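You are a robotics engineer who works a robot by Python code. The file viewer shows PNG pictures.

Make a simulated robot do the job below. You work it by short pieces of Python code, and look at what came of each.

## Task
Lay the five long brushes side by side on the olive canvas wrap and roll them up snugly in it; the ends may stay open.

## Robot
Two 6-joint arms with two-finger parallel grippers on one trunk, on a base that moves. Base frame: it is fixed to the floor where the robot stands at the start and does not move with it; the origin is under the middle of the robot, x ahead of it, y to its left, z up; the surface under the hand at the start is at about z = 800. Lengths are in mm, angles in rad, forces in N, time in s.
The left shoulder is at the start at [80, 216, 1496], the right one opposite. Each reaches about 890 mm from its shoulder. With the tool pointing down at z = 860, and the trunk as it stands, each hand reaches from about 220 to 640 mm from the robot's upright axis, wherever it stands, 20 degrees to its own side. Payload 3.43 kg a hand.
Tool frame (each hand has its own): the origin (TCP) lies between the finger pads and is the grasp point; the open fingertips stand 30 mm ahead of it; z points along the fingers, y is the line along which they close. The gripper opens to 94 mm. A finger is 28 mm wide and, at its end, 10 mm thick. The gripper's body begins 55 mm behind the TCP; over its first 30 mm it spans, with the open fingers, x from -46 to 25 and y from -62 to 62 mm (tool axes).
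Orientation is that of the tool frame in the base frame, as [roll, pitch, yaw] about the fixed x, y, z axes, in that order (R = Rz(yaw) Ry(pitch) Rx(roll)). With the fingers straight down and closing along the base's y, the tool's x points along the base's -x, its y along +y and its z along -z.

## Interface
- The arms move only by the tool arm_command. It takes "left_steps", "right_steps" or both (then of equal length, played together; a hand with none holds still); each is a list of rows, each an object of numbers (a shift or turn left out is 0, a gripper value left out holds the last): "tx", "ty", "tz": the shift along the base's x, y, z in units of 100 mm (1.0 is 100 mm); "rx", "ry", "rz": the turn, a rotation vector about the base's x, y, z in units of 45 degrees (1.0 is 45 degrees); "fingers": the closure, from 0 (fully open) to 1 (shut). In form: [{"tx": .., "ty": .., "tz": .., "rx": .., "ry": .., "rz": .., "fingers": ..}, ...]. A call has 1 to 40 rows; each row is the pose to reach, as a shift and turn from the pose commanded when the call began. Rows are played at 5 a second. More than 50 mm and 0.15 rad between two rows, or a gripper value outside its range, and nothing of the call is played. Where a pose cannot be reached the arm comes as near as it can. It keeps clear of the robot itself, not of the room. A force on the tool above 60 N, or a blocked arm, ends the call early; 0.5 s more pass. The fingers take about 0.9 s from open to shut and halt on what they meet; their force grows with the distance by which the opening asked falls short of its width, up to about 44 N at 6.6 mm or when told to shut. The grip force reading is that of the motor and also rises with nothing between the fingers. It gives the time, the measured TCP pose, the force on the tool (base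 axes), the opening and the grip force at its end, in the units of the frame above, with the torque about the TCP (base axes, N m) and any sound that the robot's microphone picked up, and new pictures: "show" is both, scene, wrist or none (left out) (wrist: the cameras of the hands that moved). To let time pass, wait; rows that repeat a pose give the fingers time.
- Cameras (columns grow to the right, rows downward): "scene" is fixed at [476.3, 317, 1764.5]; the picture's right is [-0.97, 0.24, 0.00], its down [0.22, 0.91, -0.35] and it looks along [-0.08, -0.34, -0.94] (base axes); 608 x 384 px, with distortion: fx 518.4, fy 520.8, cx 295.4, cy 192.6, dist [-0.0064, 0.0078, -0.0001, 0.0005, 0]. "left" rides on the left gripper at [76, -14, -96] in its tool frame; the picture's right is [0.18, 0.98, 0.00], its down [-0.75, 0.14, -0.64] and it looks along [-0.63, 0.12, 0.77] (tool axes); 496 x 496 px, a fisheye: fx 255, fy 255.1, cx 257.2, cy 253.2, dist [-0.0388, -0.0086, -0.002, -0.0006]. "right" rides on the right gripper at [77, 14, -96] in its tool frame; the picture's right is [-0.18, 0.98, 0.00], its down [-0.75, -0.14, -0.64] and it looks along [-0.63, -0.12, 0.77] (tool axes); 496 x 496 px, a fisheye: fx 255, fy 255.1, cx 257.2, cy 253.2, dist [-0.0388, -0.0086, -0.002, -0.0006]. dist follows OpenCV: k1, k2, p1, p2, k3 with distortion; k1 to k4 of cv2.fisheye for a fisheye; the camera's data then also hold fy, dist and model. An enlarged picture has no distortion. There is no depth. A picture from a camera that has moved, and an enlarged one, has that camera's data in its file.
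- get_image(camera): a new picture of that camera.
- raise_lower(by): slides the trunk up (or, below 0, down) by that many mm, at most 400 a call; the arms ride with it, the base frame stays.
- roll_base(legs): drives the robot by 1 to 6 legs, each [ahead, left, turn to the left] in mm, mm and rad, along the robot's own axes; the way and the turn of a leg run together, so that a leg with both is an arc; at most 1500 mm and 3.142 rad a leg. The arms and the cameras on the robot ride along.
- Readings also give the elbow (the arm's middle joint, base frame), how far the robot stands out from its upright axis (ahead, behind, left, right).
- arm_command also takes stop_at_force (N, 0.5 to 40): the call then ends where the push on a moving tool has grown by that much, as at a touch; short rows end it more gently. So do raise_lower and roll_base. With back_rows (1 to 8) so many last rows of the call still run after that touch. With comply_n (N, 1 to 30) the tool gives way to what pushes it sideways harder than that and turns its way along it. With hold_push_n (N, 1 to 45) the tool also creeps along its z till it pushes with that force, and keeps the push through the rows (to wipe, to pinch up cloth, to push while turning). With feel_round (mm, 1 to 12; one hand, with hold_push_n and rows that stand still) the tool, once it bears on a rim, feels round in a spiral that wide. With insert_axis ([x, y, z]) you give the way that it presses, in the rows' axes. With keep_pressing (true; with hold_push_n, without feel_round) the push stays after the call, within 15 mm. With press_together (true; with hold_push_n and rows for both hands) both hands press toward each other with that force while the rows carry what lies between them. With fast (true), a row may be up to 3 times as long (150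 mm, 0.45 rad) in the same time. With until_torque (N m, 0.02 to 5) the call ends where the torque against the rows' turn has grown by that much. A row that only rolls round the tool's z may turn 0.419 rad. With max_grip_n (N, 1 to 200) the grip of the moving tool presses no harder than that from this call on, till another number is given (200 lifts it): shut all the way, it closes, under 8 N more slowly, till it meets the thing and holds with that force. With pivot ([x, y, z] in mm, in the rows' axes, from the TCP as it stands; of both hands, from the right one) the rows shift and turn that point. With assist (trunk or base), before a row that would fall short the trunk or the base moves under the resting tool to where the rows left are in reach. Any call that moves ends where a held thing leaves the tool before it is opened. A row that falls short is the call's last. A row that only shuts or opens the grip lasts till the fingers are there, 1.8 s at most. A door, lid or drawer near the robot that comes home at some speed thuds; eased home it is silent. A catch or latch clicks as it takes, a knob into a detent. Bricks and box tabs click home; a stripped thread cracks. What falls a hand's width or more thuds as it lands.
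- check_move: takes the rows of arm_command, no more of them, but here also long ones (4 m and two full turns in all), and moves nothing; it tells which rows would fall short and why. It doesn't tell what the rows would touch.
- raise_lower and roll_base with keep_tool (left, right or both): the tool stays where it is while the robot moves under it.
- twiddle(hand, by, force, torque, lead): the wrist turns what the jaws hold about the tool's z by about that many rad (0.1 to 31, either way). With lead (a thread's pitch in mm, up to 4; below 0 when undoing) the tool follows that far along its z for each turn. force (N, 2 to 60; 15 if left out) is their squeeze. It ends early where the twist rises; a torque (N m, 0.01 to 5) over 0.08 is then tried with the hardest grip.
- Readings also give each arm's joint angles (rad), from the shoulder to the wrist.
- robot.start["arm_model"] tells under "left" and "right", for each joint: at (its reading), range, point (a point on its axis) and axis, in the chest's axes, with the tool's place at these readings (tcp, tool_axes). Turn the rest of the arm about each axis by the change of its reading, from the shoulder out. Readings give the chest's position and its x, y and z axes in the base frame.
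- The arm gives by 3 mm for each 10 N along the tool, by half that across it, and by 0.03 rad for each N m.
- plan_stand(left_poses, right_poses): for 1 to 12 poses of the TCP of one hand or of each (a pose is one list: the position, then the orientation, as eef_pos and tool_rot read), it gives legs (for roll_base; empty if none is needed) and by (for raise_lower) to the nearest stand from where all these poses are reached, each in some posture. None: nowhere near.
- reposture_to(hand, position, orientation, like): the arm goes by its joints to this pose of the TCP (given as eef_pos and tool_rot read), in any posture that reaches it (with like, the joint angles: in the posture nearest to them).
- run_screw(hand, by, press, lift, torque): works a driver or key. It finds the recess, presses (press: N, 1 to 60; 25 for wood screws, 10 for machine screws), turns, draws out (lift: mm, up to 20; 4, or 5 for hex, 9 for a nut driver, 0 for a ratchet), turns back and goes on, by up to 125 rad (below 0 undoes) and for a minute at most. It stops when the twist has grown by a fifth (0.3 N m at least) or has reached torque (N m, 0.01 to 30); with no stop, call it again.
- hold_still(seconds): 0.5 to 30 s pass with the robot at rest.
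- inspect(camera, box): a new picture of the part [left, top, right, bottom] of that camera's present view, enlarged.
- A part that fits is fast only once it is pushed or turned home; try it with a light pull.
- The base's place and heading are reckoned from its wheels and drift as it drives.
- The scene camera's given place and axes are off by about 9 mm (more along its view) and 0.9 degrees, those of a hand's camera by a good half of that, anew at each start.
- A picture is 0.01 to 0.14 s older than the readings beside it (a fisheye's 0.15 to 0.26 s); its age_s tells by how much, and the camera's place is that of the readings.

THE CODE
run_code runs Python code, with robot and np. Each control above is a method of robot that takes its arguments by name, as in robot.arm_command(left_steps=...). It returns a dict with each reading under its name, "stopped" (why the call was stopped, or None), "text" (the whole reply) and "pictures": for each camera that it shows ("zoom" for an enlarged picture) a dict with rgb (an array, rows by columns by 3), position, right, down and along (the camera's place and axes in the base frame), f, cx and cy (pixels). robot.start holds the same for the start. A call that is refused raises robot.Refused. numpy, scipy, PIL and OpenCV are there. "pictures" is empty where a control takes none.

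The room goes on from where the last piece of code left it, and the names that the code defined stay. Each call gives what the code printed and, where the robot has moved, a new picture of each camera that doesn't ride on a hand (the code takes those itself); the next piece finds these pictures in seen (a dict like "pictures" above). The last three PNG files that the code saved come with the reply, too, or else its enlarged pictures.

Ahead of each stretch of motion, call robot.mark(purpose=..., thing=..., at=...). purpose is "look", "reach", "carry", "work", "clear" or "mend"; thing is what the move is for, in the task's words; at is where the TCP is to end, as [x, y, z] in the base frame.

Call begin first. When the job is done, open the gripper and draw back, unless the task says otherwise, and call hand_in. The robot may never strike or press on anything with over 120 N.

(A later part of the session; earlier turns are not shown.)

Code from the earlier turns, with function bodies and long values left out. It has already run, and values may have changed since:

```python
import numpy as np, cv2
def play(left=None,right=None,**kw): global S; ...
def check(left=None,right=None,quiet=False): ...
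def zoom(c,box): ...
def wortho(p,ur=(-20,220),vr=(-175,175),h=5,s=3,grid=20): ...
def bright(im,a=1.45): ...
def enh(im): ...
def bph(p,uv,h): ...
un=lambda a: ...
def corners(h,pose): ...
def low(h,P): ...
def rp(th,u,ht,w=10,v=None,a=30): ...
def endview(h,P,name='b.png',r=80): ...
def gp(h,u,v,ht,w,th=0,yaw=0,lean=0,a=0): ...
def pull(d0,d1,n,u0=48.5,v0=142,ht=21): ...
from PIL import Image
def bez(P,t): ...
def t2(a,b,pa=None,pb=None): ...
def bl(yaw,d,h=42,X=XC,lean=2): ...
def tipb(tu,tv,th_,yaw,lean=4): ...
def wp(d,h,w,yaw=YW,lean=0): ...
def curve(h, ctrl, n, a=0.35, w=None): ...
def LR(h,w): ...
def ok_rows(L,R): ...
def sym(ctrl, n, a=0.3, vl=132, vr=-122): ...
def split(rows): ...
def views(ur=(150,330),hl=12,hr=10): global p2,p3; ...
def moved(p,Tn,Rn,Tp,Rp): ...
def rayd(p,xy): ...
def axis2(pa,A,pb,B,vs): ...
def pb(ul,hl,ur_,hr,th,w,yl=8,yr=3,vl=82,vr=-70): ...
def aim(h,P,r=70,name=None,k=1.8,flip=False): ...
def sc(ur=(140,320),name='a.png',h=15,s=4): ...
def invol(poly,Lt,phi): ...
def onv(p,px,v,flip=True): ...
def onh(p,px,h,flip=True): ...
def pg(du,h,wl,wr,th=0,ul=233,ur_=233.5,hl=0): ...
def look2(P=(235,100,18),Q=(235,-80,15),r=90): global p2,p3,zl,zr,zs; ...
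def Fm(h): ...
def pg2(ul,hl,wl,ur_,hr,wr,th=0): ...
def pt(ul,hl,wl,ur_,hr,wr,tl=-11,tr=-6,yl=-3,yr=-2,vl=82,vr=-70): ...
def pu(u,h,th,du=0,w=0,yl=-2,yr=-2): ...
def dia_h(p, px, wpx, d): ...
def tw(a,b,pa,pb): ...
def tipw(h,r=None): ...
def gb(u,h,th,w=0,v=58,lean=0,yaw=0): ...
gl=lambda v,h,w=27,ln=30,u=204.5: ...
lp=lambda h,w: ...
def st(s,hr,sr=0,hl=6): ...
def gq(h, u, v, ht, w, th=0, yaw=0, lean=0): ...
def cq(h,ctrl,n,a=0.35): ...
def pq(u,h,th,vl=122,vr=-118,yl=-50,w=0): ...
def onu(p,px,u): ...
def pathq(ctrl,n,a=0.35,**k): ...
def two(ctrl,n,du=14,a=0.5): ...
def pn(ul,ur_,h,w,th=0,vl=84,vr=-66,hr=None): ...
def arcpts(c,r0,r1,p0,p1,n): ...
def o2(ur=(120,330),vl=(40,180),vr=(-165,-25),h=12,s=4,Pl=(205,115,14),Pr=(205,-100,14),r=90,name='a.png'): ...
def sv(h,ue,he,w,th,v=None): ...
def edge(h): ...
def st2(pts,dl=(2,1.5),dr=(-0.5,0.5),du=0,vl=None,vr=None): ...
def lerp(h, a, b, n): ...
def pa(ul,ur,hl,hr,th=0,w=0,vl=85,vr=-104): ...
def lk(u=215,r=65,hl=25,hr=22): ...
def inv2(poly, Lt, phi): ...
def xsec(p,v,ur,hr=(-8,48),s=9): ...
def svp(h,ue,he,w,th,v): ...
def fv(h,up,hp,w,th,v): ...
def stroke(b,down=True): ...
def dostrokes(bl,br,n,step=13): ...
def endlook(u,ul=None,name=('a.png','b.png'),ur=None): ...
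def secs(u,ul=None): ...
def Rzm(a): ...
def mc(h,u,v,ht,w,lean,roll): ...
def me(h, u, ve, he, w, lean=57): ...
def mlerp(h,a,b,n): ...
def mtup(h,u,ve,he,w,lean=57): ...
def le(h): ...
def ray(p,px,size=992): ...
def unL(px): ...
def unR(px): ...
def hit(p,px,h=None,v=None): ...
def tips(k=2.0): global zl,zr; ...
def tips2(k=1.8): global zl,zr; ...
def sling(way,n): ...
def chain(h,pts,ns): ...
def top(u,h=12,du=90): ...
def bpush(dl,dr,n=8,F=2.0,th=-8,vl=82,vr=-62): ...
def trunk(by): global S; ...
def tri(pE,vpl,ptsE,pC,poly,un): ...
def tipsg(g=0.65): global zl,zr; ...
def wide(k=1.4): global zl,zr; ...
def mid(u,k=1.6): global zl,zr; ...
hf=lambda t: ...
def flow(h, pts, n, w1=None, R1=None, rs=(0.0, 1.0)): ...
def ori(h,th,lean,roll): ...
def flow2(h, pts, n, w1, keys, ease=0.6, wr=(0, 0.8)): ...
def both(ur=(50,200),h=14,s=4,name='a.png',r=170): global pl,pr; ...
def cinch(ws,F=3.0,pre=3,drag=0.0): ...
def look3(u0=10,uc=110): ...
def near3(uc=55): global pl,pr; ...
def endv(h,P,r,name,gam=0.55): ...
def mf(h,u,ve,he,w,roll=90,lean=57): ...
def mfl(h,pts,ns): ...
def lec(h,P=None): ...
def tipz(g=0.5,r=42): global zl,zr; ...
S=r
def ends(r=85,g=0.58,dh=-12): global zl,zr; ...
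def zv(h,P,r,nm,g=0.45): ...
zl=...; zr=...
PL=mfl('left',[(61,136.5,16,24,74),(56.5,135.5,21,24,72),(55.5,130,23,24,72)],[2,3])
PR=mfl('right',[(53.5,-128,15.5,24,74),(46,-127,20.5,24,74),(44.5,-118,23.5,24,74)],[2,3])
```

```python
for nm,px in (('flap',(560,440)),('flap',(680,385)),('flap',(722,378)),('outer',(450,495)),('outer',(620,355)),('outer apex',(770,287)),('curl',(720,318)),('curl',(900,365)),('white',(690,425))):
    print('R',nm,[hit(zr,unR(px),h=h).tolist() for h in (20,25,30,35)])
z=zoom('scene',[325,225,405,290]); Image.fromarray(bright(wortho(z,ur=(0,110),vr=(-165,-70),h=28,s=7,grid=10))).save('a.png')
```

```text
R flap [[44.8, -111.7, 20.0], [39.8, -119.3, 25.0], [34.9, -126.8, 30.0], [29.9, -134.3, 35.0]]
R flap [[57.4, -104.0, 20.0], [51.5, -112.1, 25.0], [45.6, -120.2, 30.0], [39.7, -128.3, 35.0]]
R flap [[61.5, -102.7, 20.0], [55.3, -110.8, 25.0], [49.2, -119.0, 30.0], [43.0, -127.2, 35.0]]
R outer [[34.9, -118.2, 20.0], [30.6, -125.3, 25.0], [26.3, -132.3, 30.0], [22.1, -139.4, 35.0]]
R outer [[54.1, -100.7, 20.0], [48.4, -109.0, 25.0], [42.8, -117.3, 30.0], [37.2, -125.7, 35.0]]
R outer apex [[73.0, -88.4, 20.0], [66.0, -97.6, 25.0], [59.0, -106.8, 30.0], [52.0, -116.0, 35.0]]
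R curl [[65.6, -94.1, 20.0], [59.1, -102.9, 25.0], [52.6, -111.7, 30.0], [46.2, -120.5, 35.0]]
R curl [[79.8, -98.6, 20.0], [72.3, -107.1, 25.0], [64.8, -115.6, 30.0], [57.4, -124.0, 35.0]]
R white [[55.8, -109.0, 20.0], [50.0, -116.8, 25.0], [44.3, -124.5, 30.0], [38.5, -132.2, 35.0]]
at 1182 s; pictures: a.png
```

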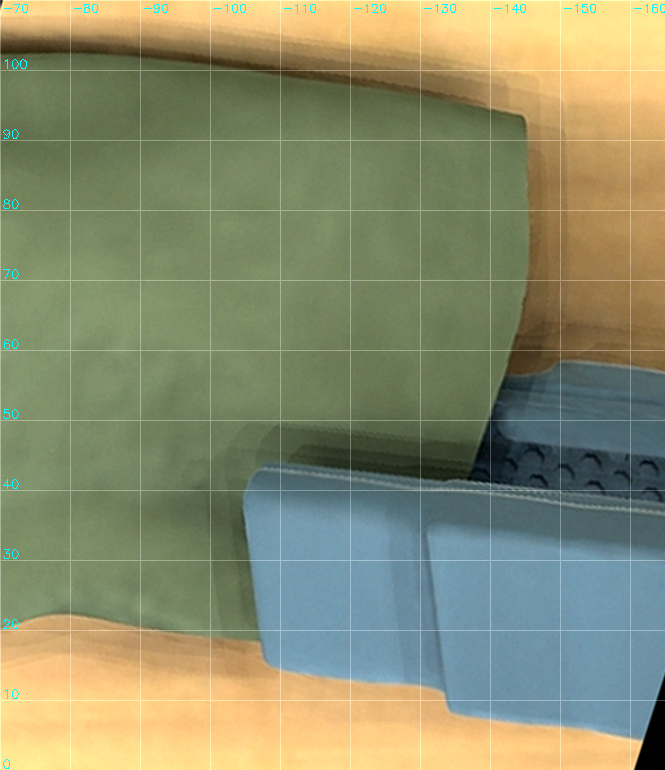

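```python
PL=mfl('left',[(55.5,130,23,24,72),(55.5,129,24.5,12,72),(55.5,129,25.5,0,72),(55.5,129,25.5,0,72)],[2,2,3])
PR=mfl('right',[(44.5,-118,23.5,24,74),(44.5,-117,25.5,12,74),(44.5,-117,27,0,74),(44.5,-117,27,0,74)],[2,2,3])
if check(left=PL,right=PR,quiet=True):
    play(left=PL,right=PR); print(lec('left'),lec('right'))
    if 1<S['left_grip_width']<8 and 1<S['right_grip_width']<8:
        PL=mfl('left',[(55.5,129,25.5,0,72),(58,132,36,0,78),(63,132.5,48,0,86)],[3,4])
        PR=mfl('right',[(44.5,-117,27,0,74),(51,-118.5,37,0,80),(60,-119,48,0,86)],[3,4])
        robot.mark(purpose='work',thing='olive canvas wrap',at=[float(x) for x in PL[-1][0]])
        if check(left=PL,right=PR,quiet=True): play(left=PL,right=PR); print(lec('left'),lec('right'))
    ends(r=76,dh=-20,g=0.52)
```

```text
t 1183.3 stopped: None chest z 1370.9
  left [295.1, 403.6, 841.9] err [-0.7 -0.3 -0.9] [-0.01   0.001 -0.003] w 1.9 gf 43.4 F [0.0, -0.5, -0.2] q [0.37, -0.16, 0.0, 1.67, 0.96, -1.85, -0.56]
  right [307.2, 107.1, 842.9] err [ 0.2 -0.5 -1.4] [0.003 0.003 0.004] w 1.9 gf 30.7 F [0.0, -0.7, -0.1] q [0.38, -0.18, 0.0, 1.7, 0.95, -1.86, -0.53]
  | left joints allow a turn about the tool's z of: [2.443, -3.491]
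  | right joints allow a turn about the tool's z of: [3.491, -2.443]
[[41.7, 131.5, 20.4], [68.3, 126.7, 27.7]] [[31.3, -120.1, 21.7], [58.2, -115.8, 28.1]]
t 1185.1 stopped: None chest z 1370.9
  left [301.7, 406.9, 864.5] err [-1.3 -1.  -0.8] [-0.007  0.    -0.001] w 1.9 gf 44.1 F [0.1, -2.3, -0.5] q [0.36, -0.14, 0.0, 1.73, 0.97, -1.88, -0.26]
  right [321.8, 106.8, 864.0] err [-0.8  0.1 -1.3] [ 0.002 -0.     0.002] w 2.0 gf 26.5 F [0.3, 3.2, -0.9] q [0.36, -0.15, 0.0, 1.74, 0.97, -1.88, -0.26]
  | left joints allow a turn about the tool's z of: [2.618, -3.142]
  | right joints allow a turn about the tool's z of: [3.142, -2.618]
[[47.7, 132.5, 45.7], [75.6, 131.4, 47.3]] [[45.2, -119.9, 45.0], [73.2, -118.8, 46.7]]
at 1185 s; pictures: scene, a.png, b.png, c.png
```

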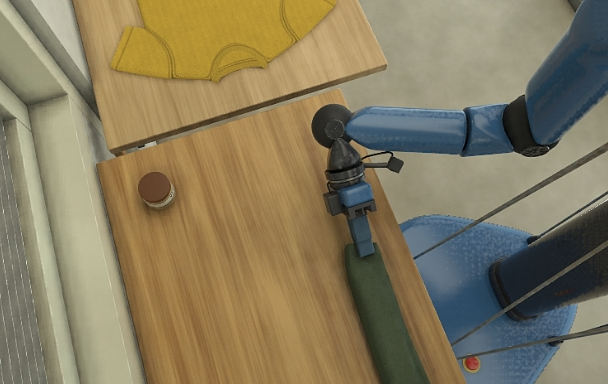

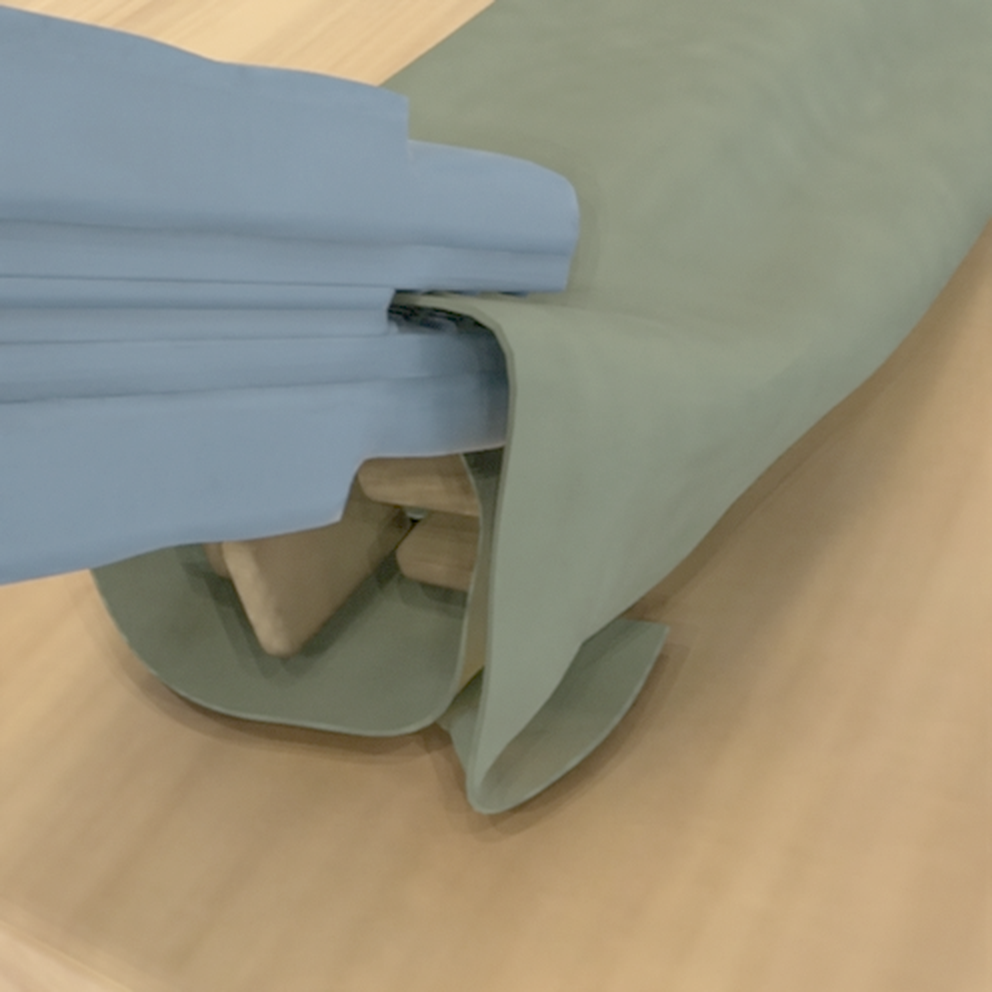

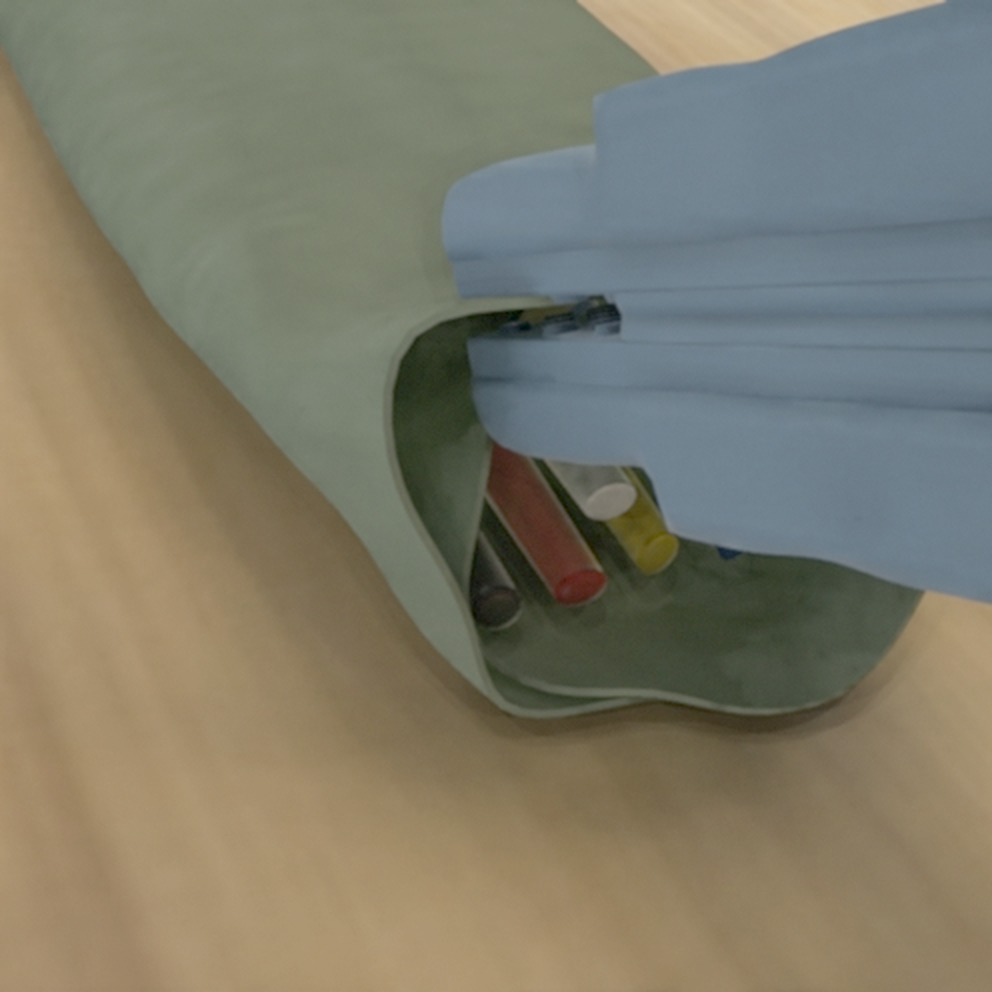

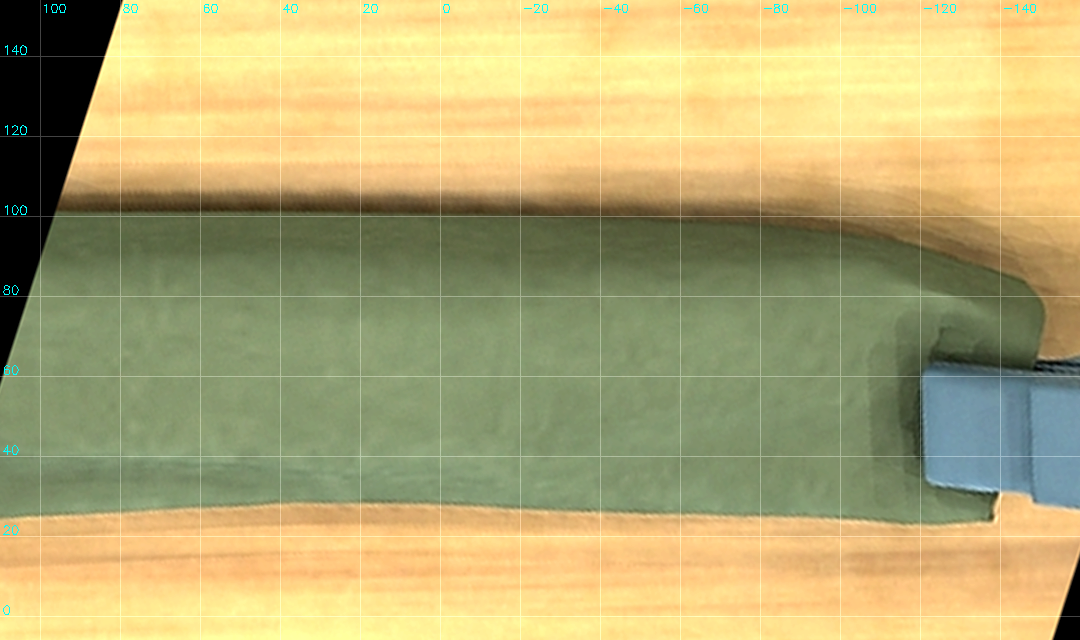

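```python
way=sling([(0,48),(7,70),(22,96),(42,114)],13); ro=np.linspace(86,100,14)[1:]
PL=[mf('left',63+u,132.2,h,0,r) for (u,h),r in zip(way,ro)]; PR=[mf('right',60+u*45/42,-118.3,h,0,r) for (u,h),r in zip(way,ro)]
if check(left=PL,right=PR,quiet=True):
    robot.mark(purpose='work',thing='olive canvas wrap',at=[float(x) for x in PL[-1][0]])
    play(left=PL,right=PR); print(lec('left'),lec('right')); ends(r=100,dh=-48,g=0.55)
```

```text
t 1188.2 stopped: None chest z 1370.9
  left [344.7, 409.6, 931.4] err [-0.2 -1.2  0.1] [-0.007  0.003 -0.004] w 1.9 gf 44.5 F [1.1, -4.4, 0.0] q [0.32, -0.03, 0.0, 1.82, 1.04, -1.96, 0.19]
  right [366.2, 112.4, 930.4] err [-1.3  1.6 -0.9] [0.008 0.003 0.002] w 2.0 gf 26.8 F [-0.3, 4.7, -0.8] q [0.31, -0.04, 0.0, 1.83, 1.04, -1.95, 0.2]
  | left joints allow a turn about the tool's z of: [3.142, -2.793]
  | right joints allow a turn about the tool's z of: [2.793, -3.142]
[[90.6, 130.2, 115.5], [118.2, 132.7, 111.4]] [[89.8, -115.7, 114.5], [117.4, -118.3, 110.4]]
at 1189 s; pictures: scene, a.png, b.png, c.png
```

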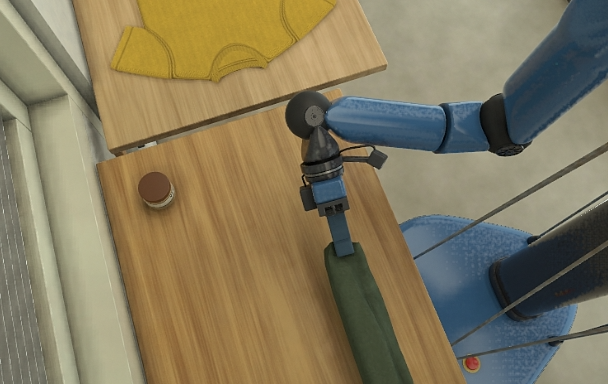

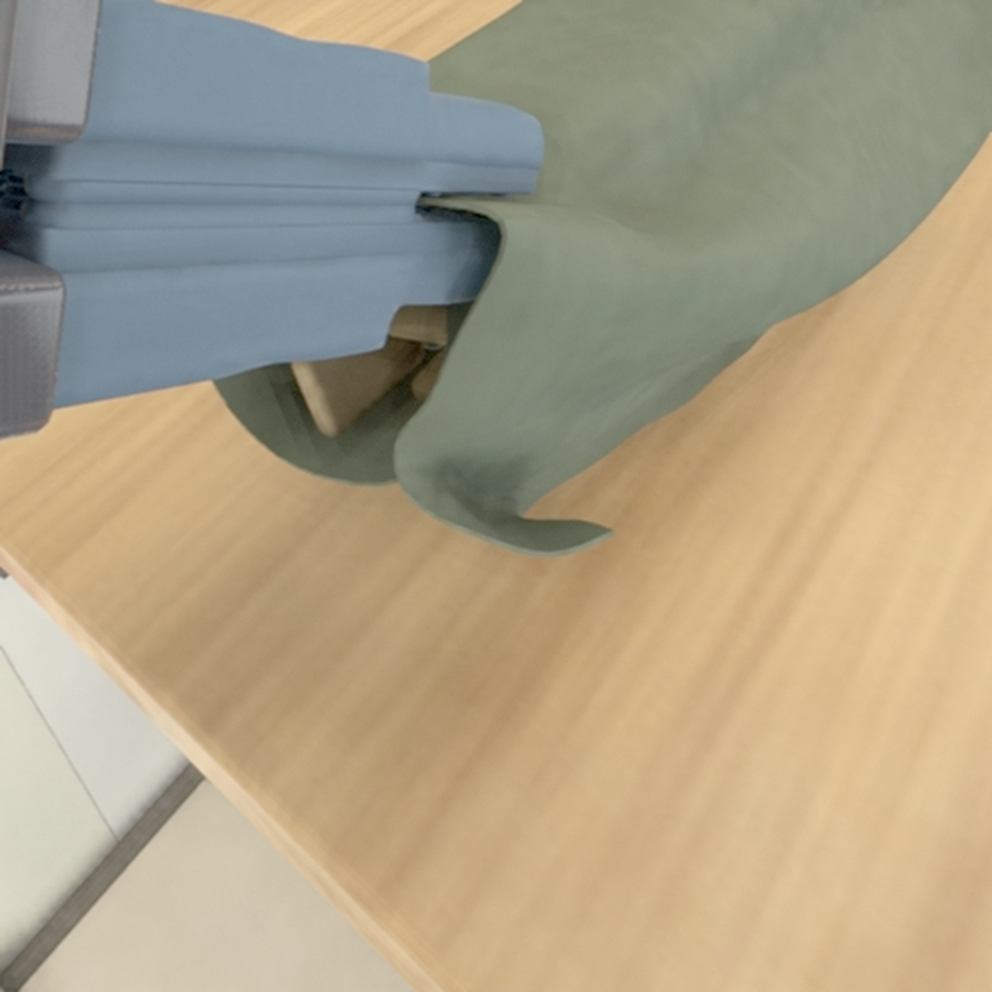

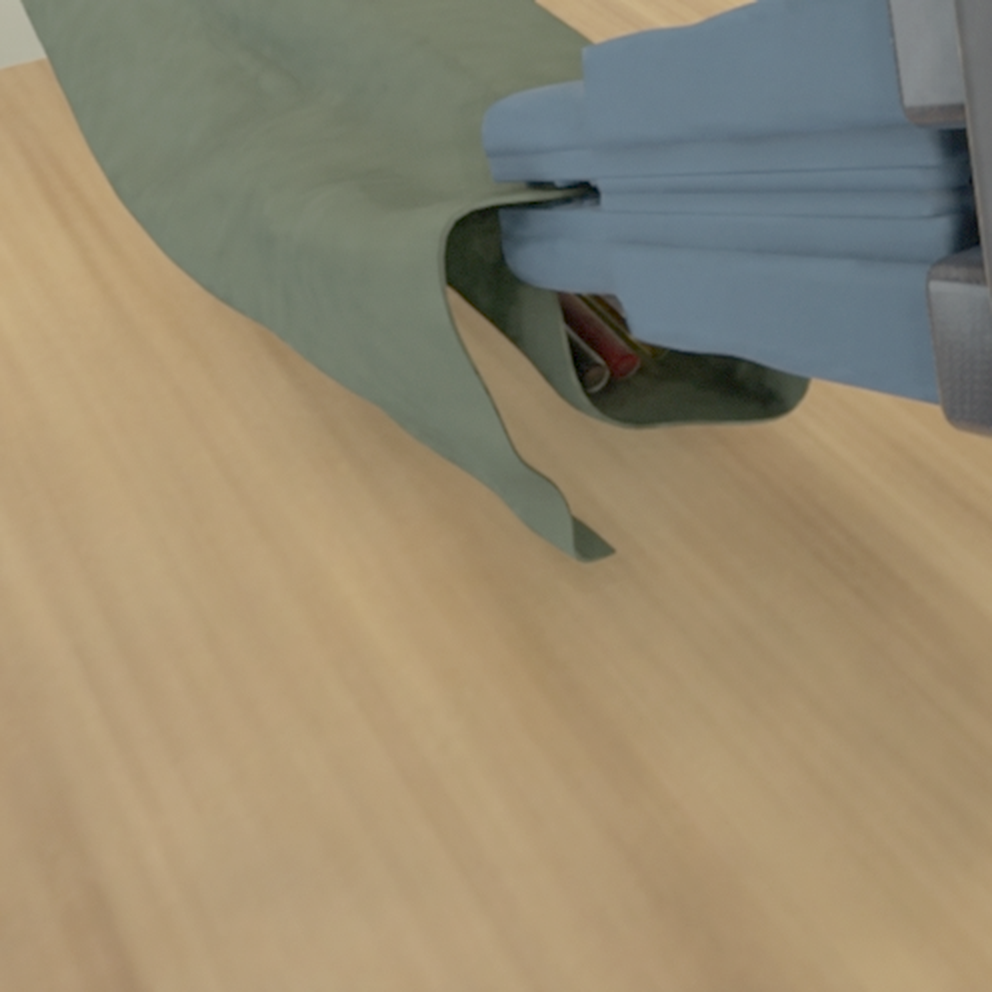

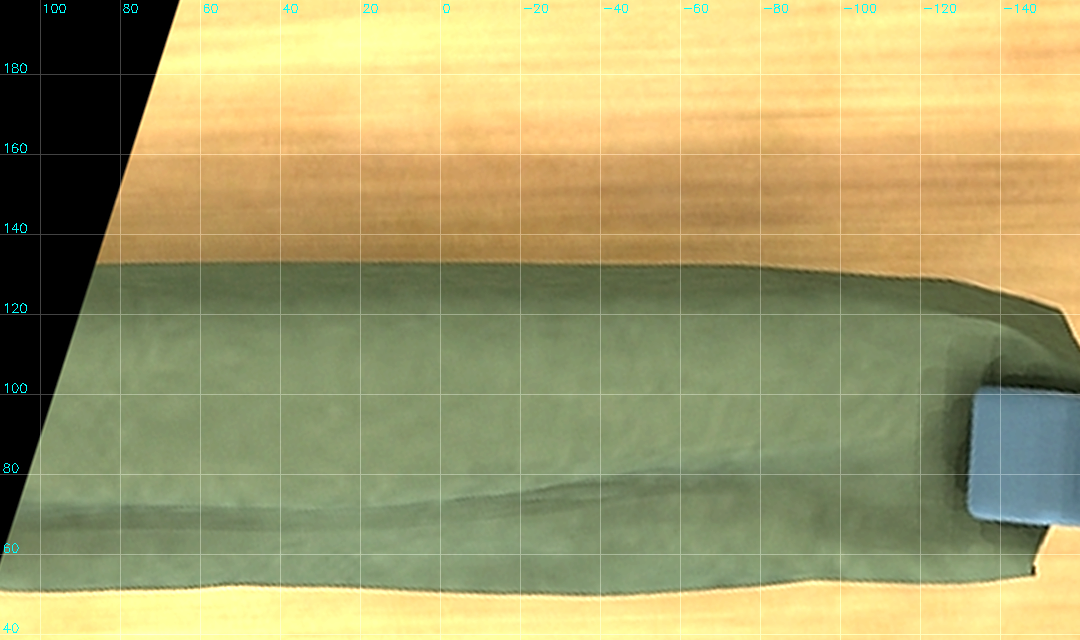

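```python
way=sling([(105,114),(145,116),(172,106),(168,86),(140,70),(108,61),(80,58)],24); ro=np.interp(np.arange(24),[0,8,23],[100,100,112])
dv=(ro-100)/12*1.2+0.8
PL=[mf('left',u,132.2-d,h,0,r) for (u,h),r,d in zip(way,ro,dv)]; PR=[mf('right',u,-118.3+d,h,0,r) for (u,h),r,d in zip(way,ro,dv)]
print(way.round(0).tolist())
if check(left=PL,right=PR):
    robot.mark(purpose='work',thing='olive canvas wrap',at=[float(x) for x in PL[-1][0]])
    play(left=PL,right=PR); print(lec('left'),lec('right')); ends(r=92,dh=-28,g=0.55)
```

```text
[[107.0, 114.0], [110.0, 115.0], [113.0, 115.0], [117.0, 115.0], [122.0, 116.0], [129.0, 116.0], [138.0, 116.0], [149.0, 116.0], [161.0, 114.0], [171.0, 108.0], [173.0, 97.0], [167.0, 84.0], [156.0, 76.0], [145.0, 71.0], [133.0, 68.0], [123.0, 65.0], [113.0, 62.0], [105.0, 61.0], [98.0, 60.0], [93.0, 59.0], [88.0, 59.0], [85.0, 58.0], [82.0, 58.0], [80.0, 58.0]]
check 24 [(13.9, 0.014), (13.9, 0.014)] every row is in reach
t 1194.1 stopped: None chest z 1370.9
  left [319.9, 404.4, 874.7] err [-0.2 -2.5 -0.6] [-0.003 -0.004 -0.003] w 1.9 gf 44.3 F [-0.1, -2.3, -0.7] q [0.34, -0.1, 0.0, 1.72, 0.98, -1.88, 0.24]
  right [340.6, 112.6, 872.6] err [-1.8  1.7 -2.7] [ 0.007 -0.003  0.003] w 2.0 gf 26.3 F [-0.4, 2.8, -0.7] q [0.33, -0.1, 0.0, 1.72, 0.99, -1.87, 0.24]
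  | left joints allow a turn about the tool's z of: [3.142, -2.618]
  | right joints allow a turn about the tool's z of: [2.618, -3.142]
[[66.2, 125.3, 61.1], [92.2, 130.9, 52.3]] [[65.0, -112.1, 59.0], [91.0, -117.7, 50.3]]
at 1194 s; pictures: scene, a.png, b.png, c.png
```

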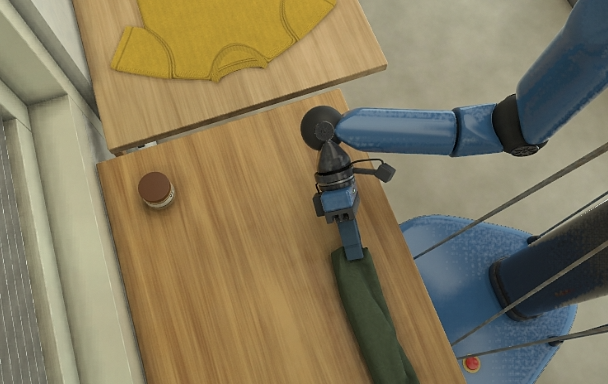

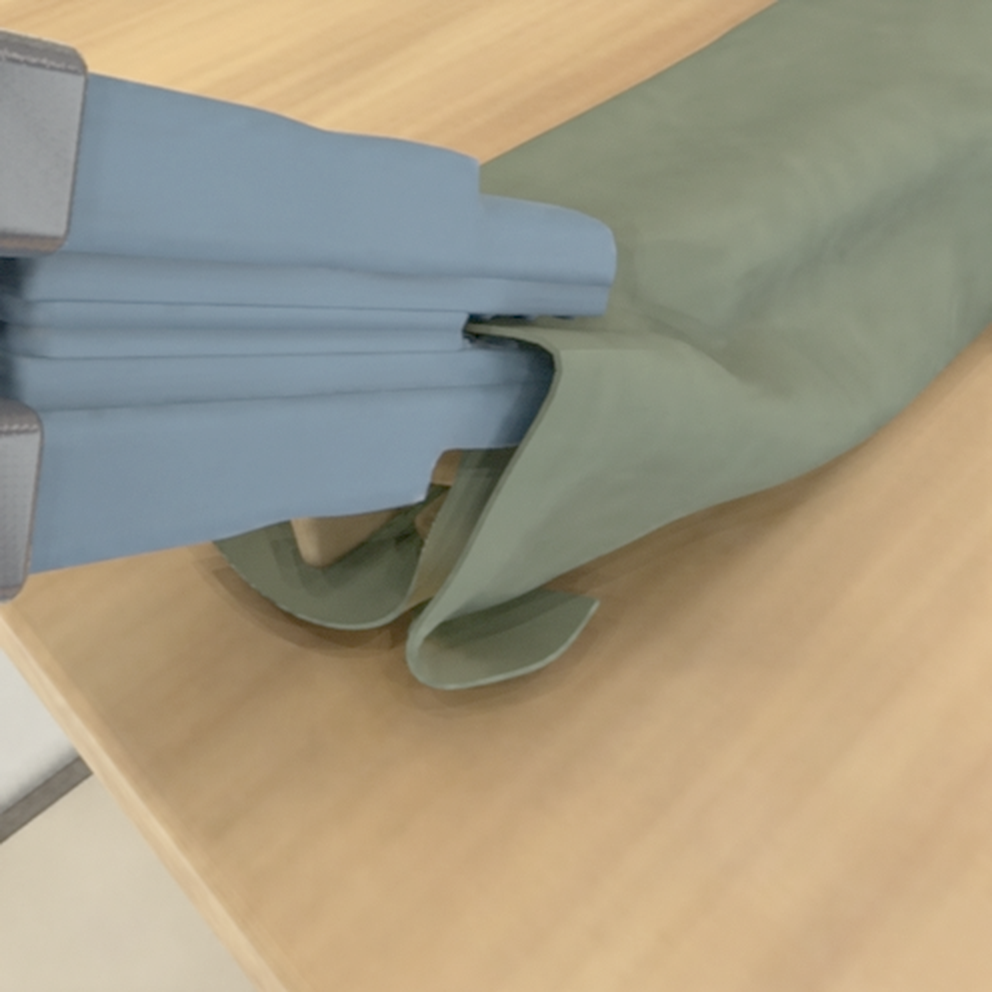

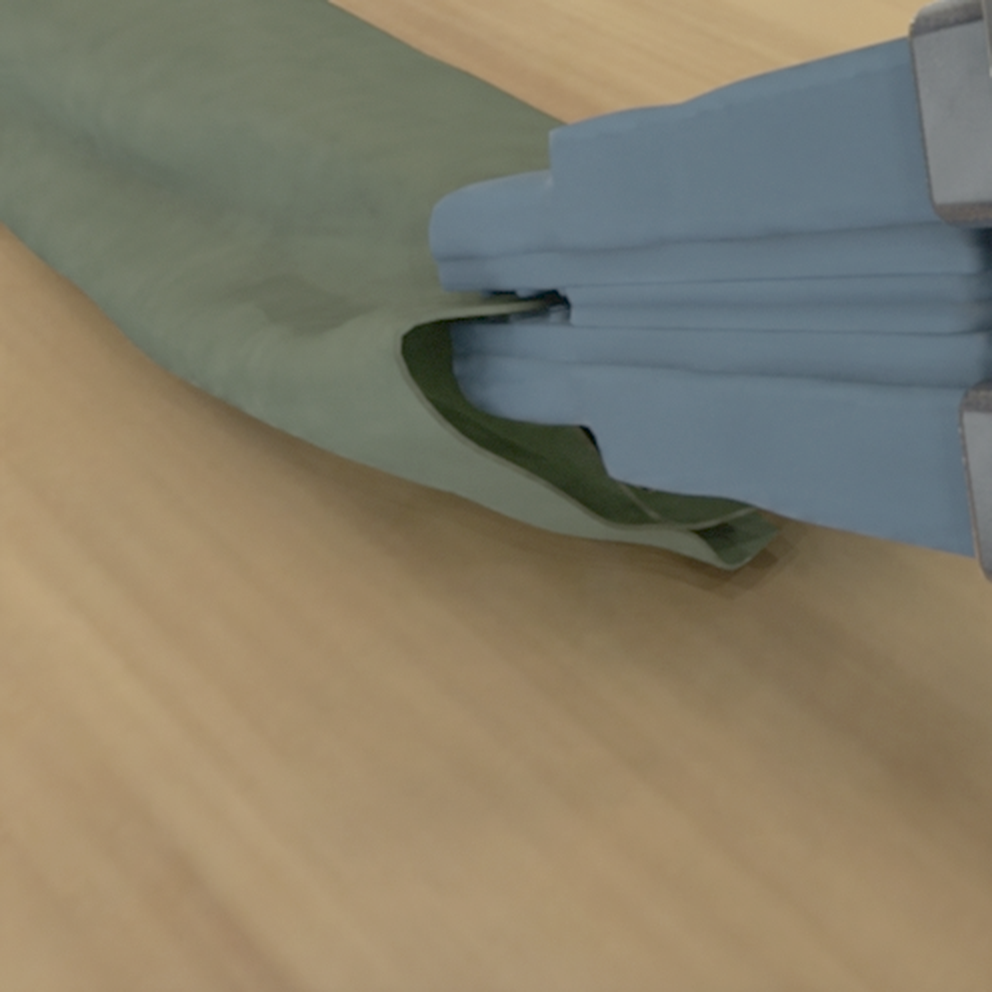

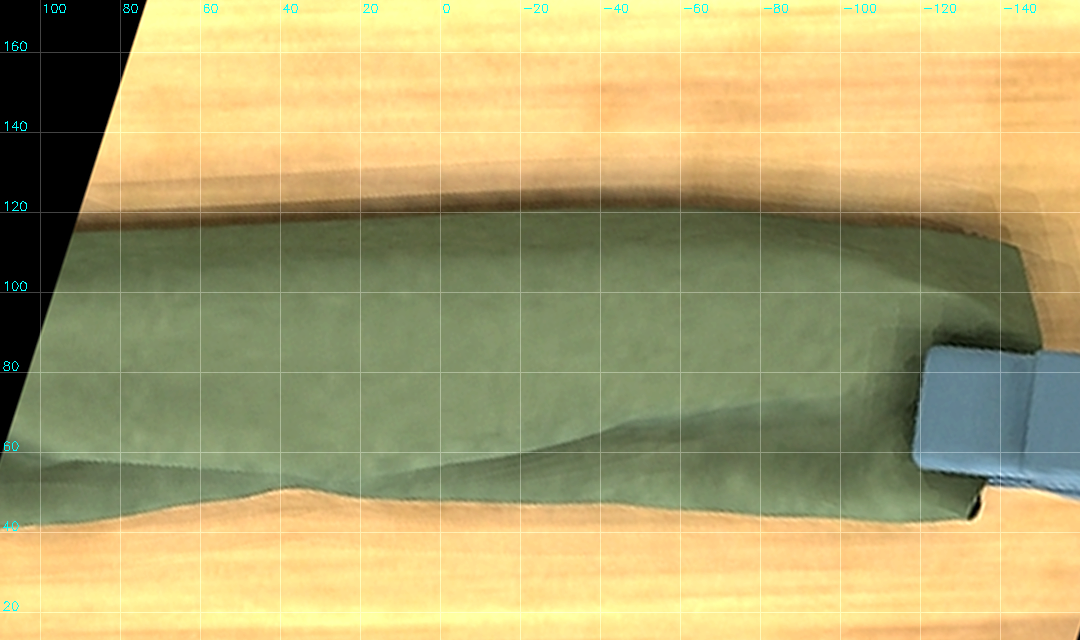

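```python
way=sling([(80,58),(89,52),(97,45),(101,40)],8); ro=np.linspace(112,108,9)[1:]
PL=[mf('left',u-2,130.2,h+1,0,r) for (u,h),r in zip(way,ro)]; PR=[mf('right',u,-116.3,h,0,r) for (u,h),r in zip(way,ro)]
if check(left=PL,right=PR,quiet=True):
    robot.mark(purpose='work',thing='olive canvas wrap',at=[float(x) for x in PL[-1][0]])
    play(left=PL,right=PR); print(lec('left'),lec('right')); ends(r=88,dh=-18,g=0.55)
```

```text
t 1196.2 stopped: None chest z 1370.9
  left [338.4, 407.0, 857.0] err [-0.7 -1.3 -1.3] [-0.006 -0.001 -0.002] w 1.9 gf 43.6 F [0.0, -3.3, -0.5] q [0.32, -0.05, 0.0, 1.61, 0.98, -1.83, 0.13]
  right [363.3, 113.2, 855.5] err [-0.   0.7 -1.8] [ 0.011  0.004 -0.   ] w 2.0 gf 27.0 F [-0.9, 3.2, 0.5] q [0.31, -0.04, 0.0, 1.6, 0.98, -1.83, 0.13]
  | left joints allow a turn about the tool's z of: [3.142, -2.793]
  | right joints allow a turn about the tool's z of: [2.793, -3.142]
[[84.6, 127.0, 42.7], [111.2, 131.6, 35.4]] [[87.4, -113.6, 41.3], [114.0, -118.3, 33.9]]
at 1196 s; pictures: scene, a.png, b.png, c.png
```

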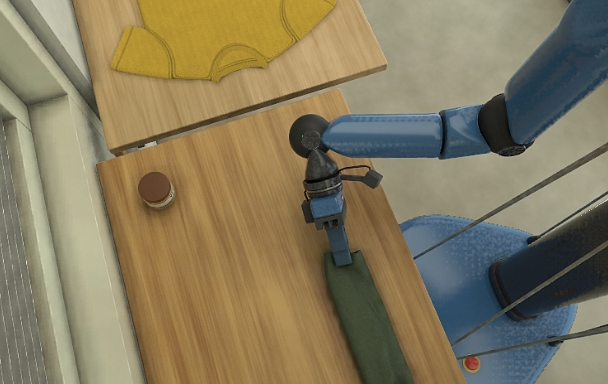

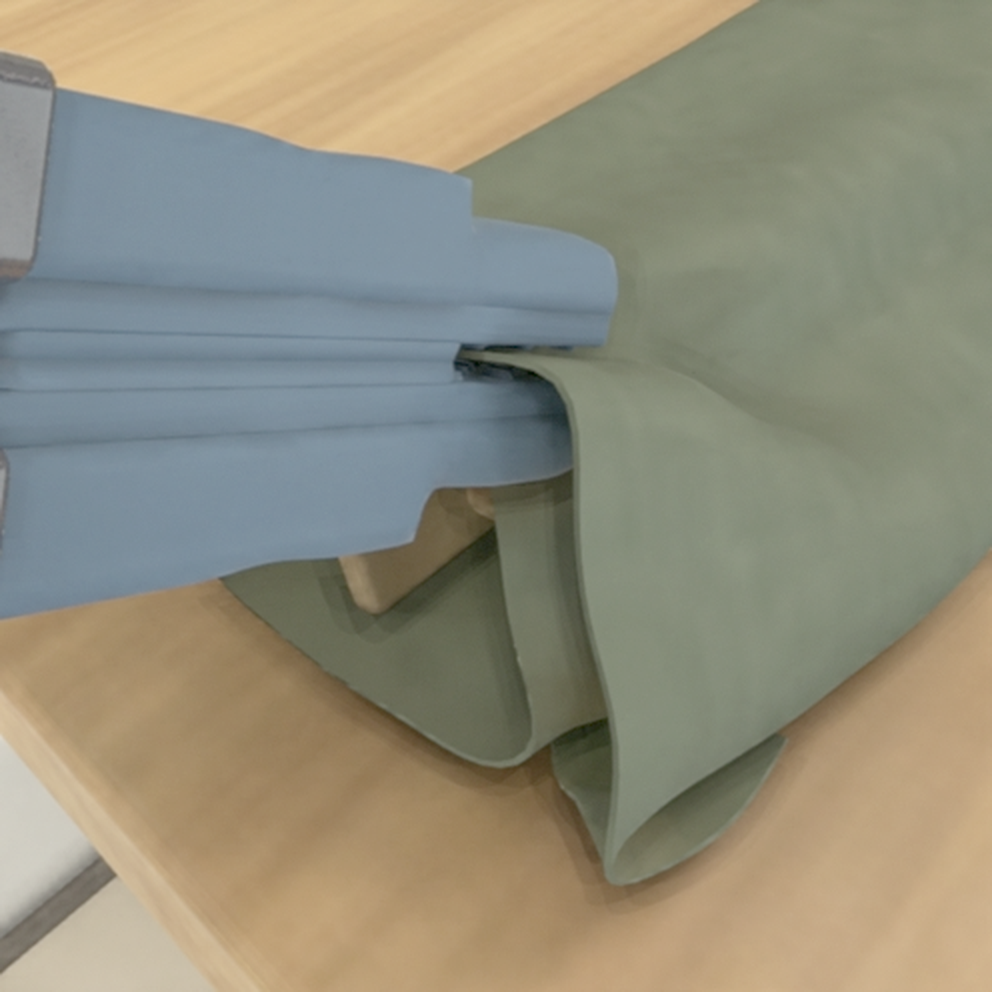

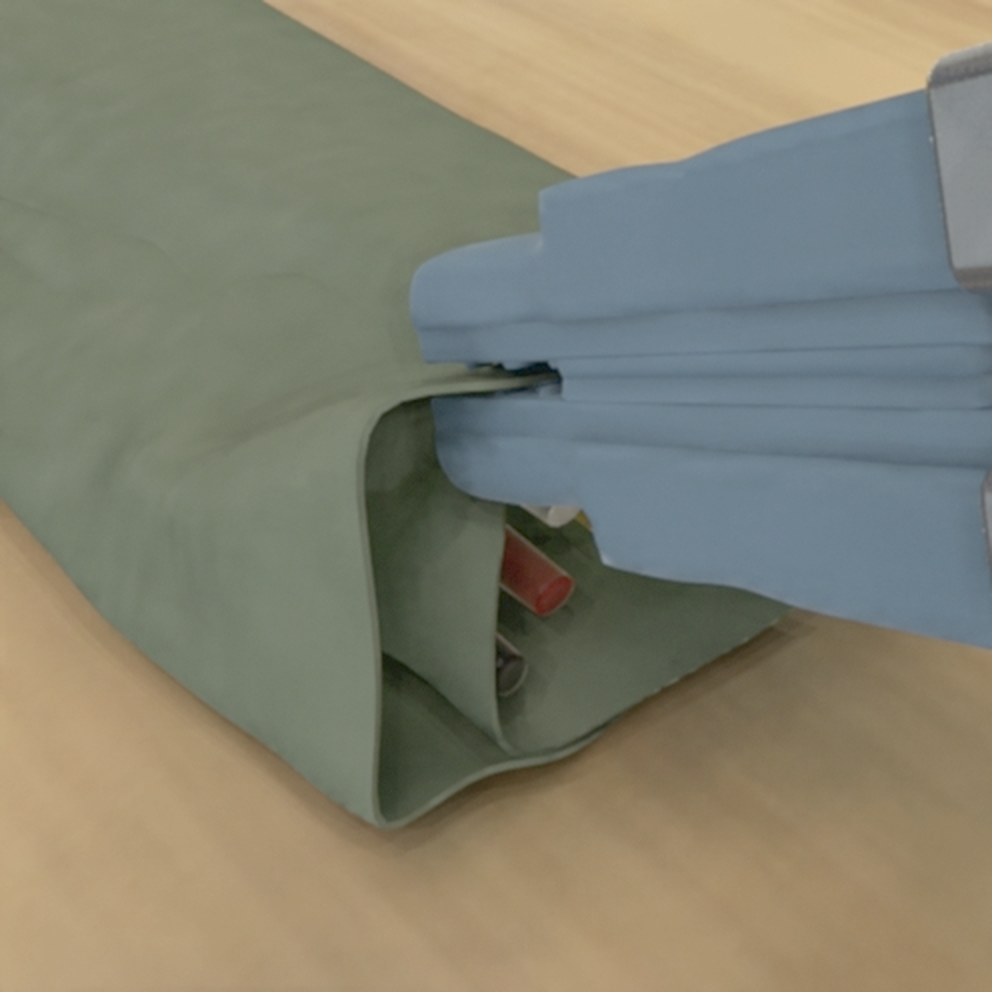

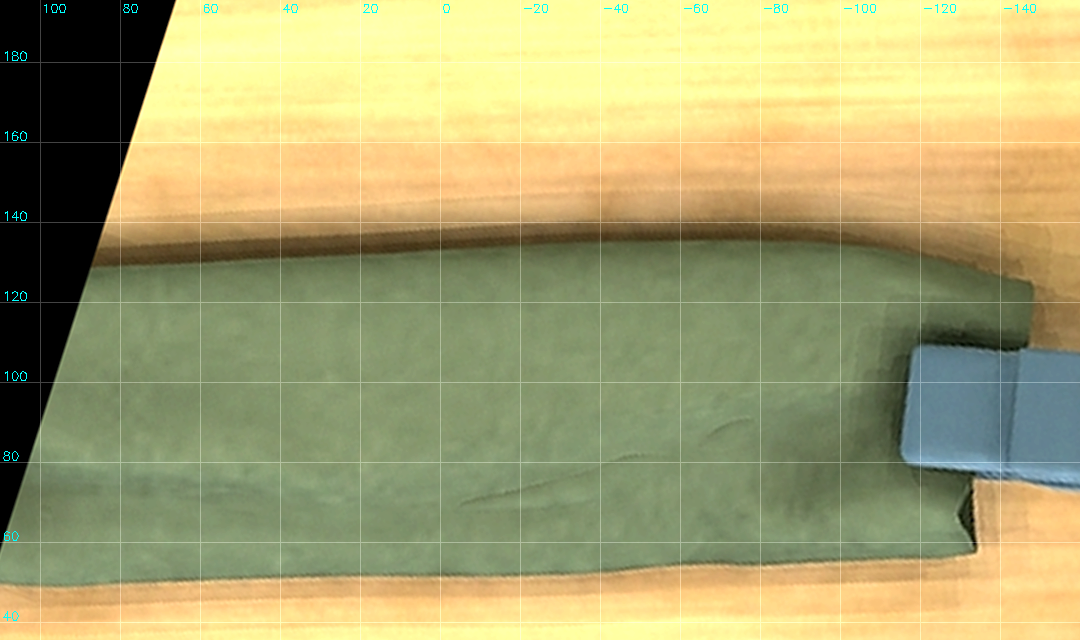

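```python
PL=mfl('left',[(99,130.2,41,0,108),(102,129,37.5,0,106),(103,130,36,16,104),(104,139,33,22,100),(103,152,31,24,94),(100,161,28,24,90)],[2,2,2,2,2])
PR=mfl('right',[(101,-116.3,40,0,108),(104,-115,35,0,106),(105,-117,32,18,104),(106,-128,28,24,100),(105,-143,26,24,94),(102,-155,24,24,90)],[2,2,2,2,2])
if check(left=PL,right=PR,quiet=True):
    robot.mark(purpose='clear',thing='olive canvas wrap',at=[float(x) for x in PL[-1][0]])
    play(left=PL,right=PR); print(lec('left'),lec('right')); ends(r=90,dh=-16,g=0.55)
    zl=zv('left',(92,140,16),76,'a.png',0.55); zr=zv('right',(92,-130,16),76,'b.png',0.52)
```

```text
t 1198.8 stopped: None chest z 1370.9
  left [337.2, 430.1, 854.3] err [-1.1 -2.5 -1.1] [-0.002  0.001 -0.001] w 24.1 gf 0.1 F [0.4, -0.2, 0.7] q [0.38, -0.02, 0.0, 1.58, 0.96, -1.88, -0.23]
  right [366.1, 80.2, 850.9] err [-0.6 -0.3 -0.5] [-0.     0.002  0.002] w 23.8 gf 0.1 F [-0.4, 0.2, 0.1] q [0.4, -0.01, 0.0, 1.55, 0.95, -1.88, -0.25]
  | left joints allow a turn about the tool's z of: [2.618, -3.142]
  | right joints allow a turn about the tool's z of: [3.142, -2.618]
[[84.7, 158.6, 26.9], [112.7, 158.5, 26.9]] [[87.3, -155.2, 23.6], [115.3, -155.2, 23.5]]
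at 1199 s; pictures: scene, c.png, a.png, b.png
```

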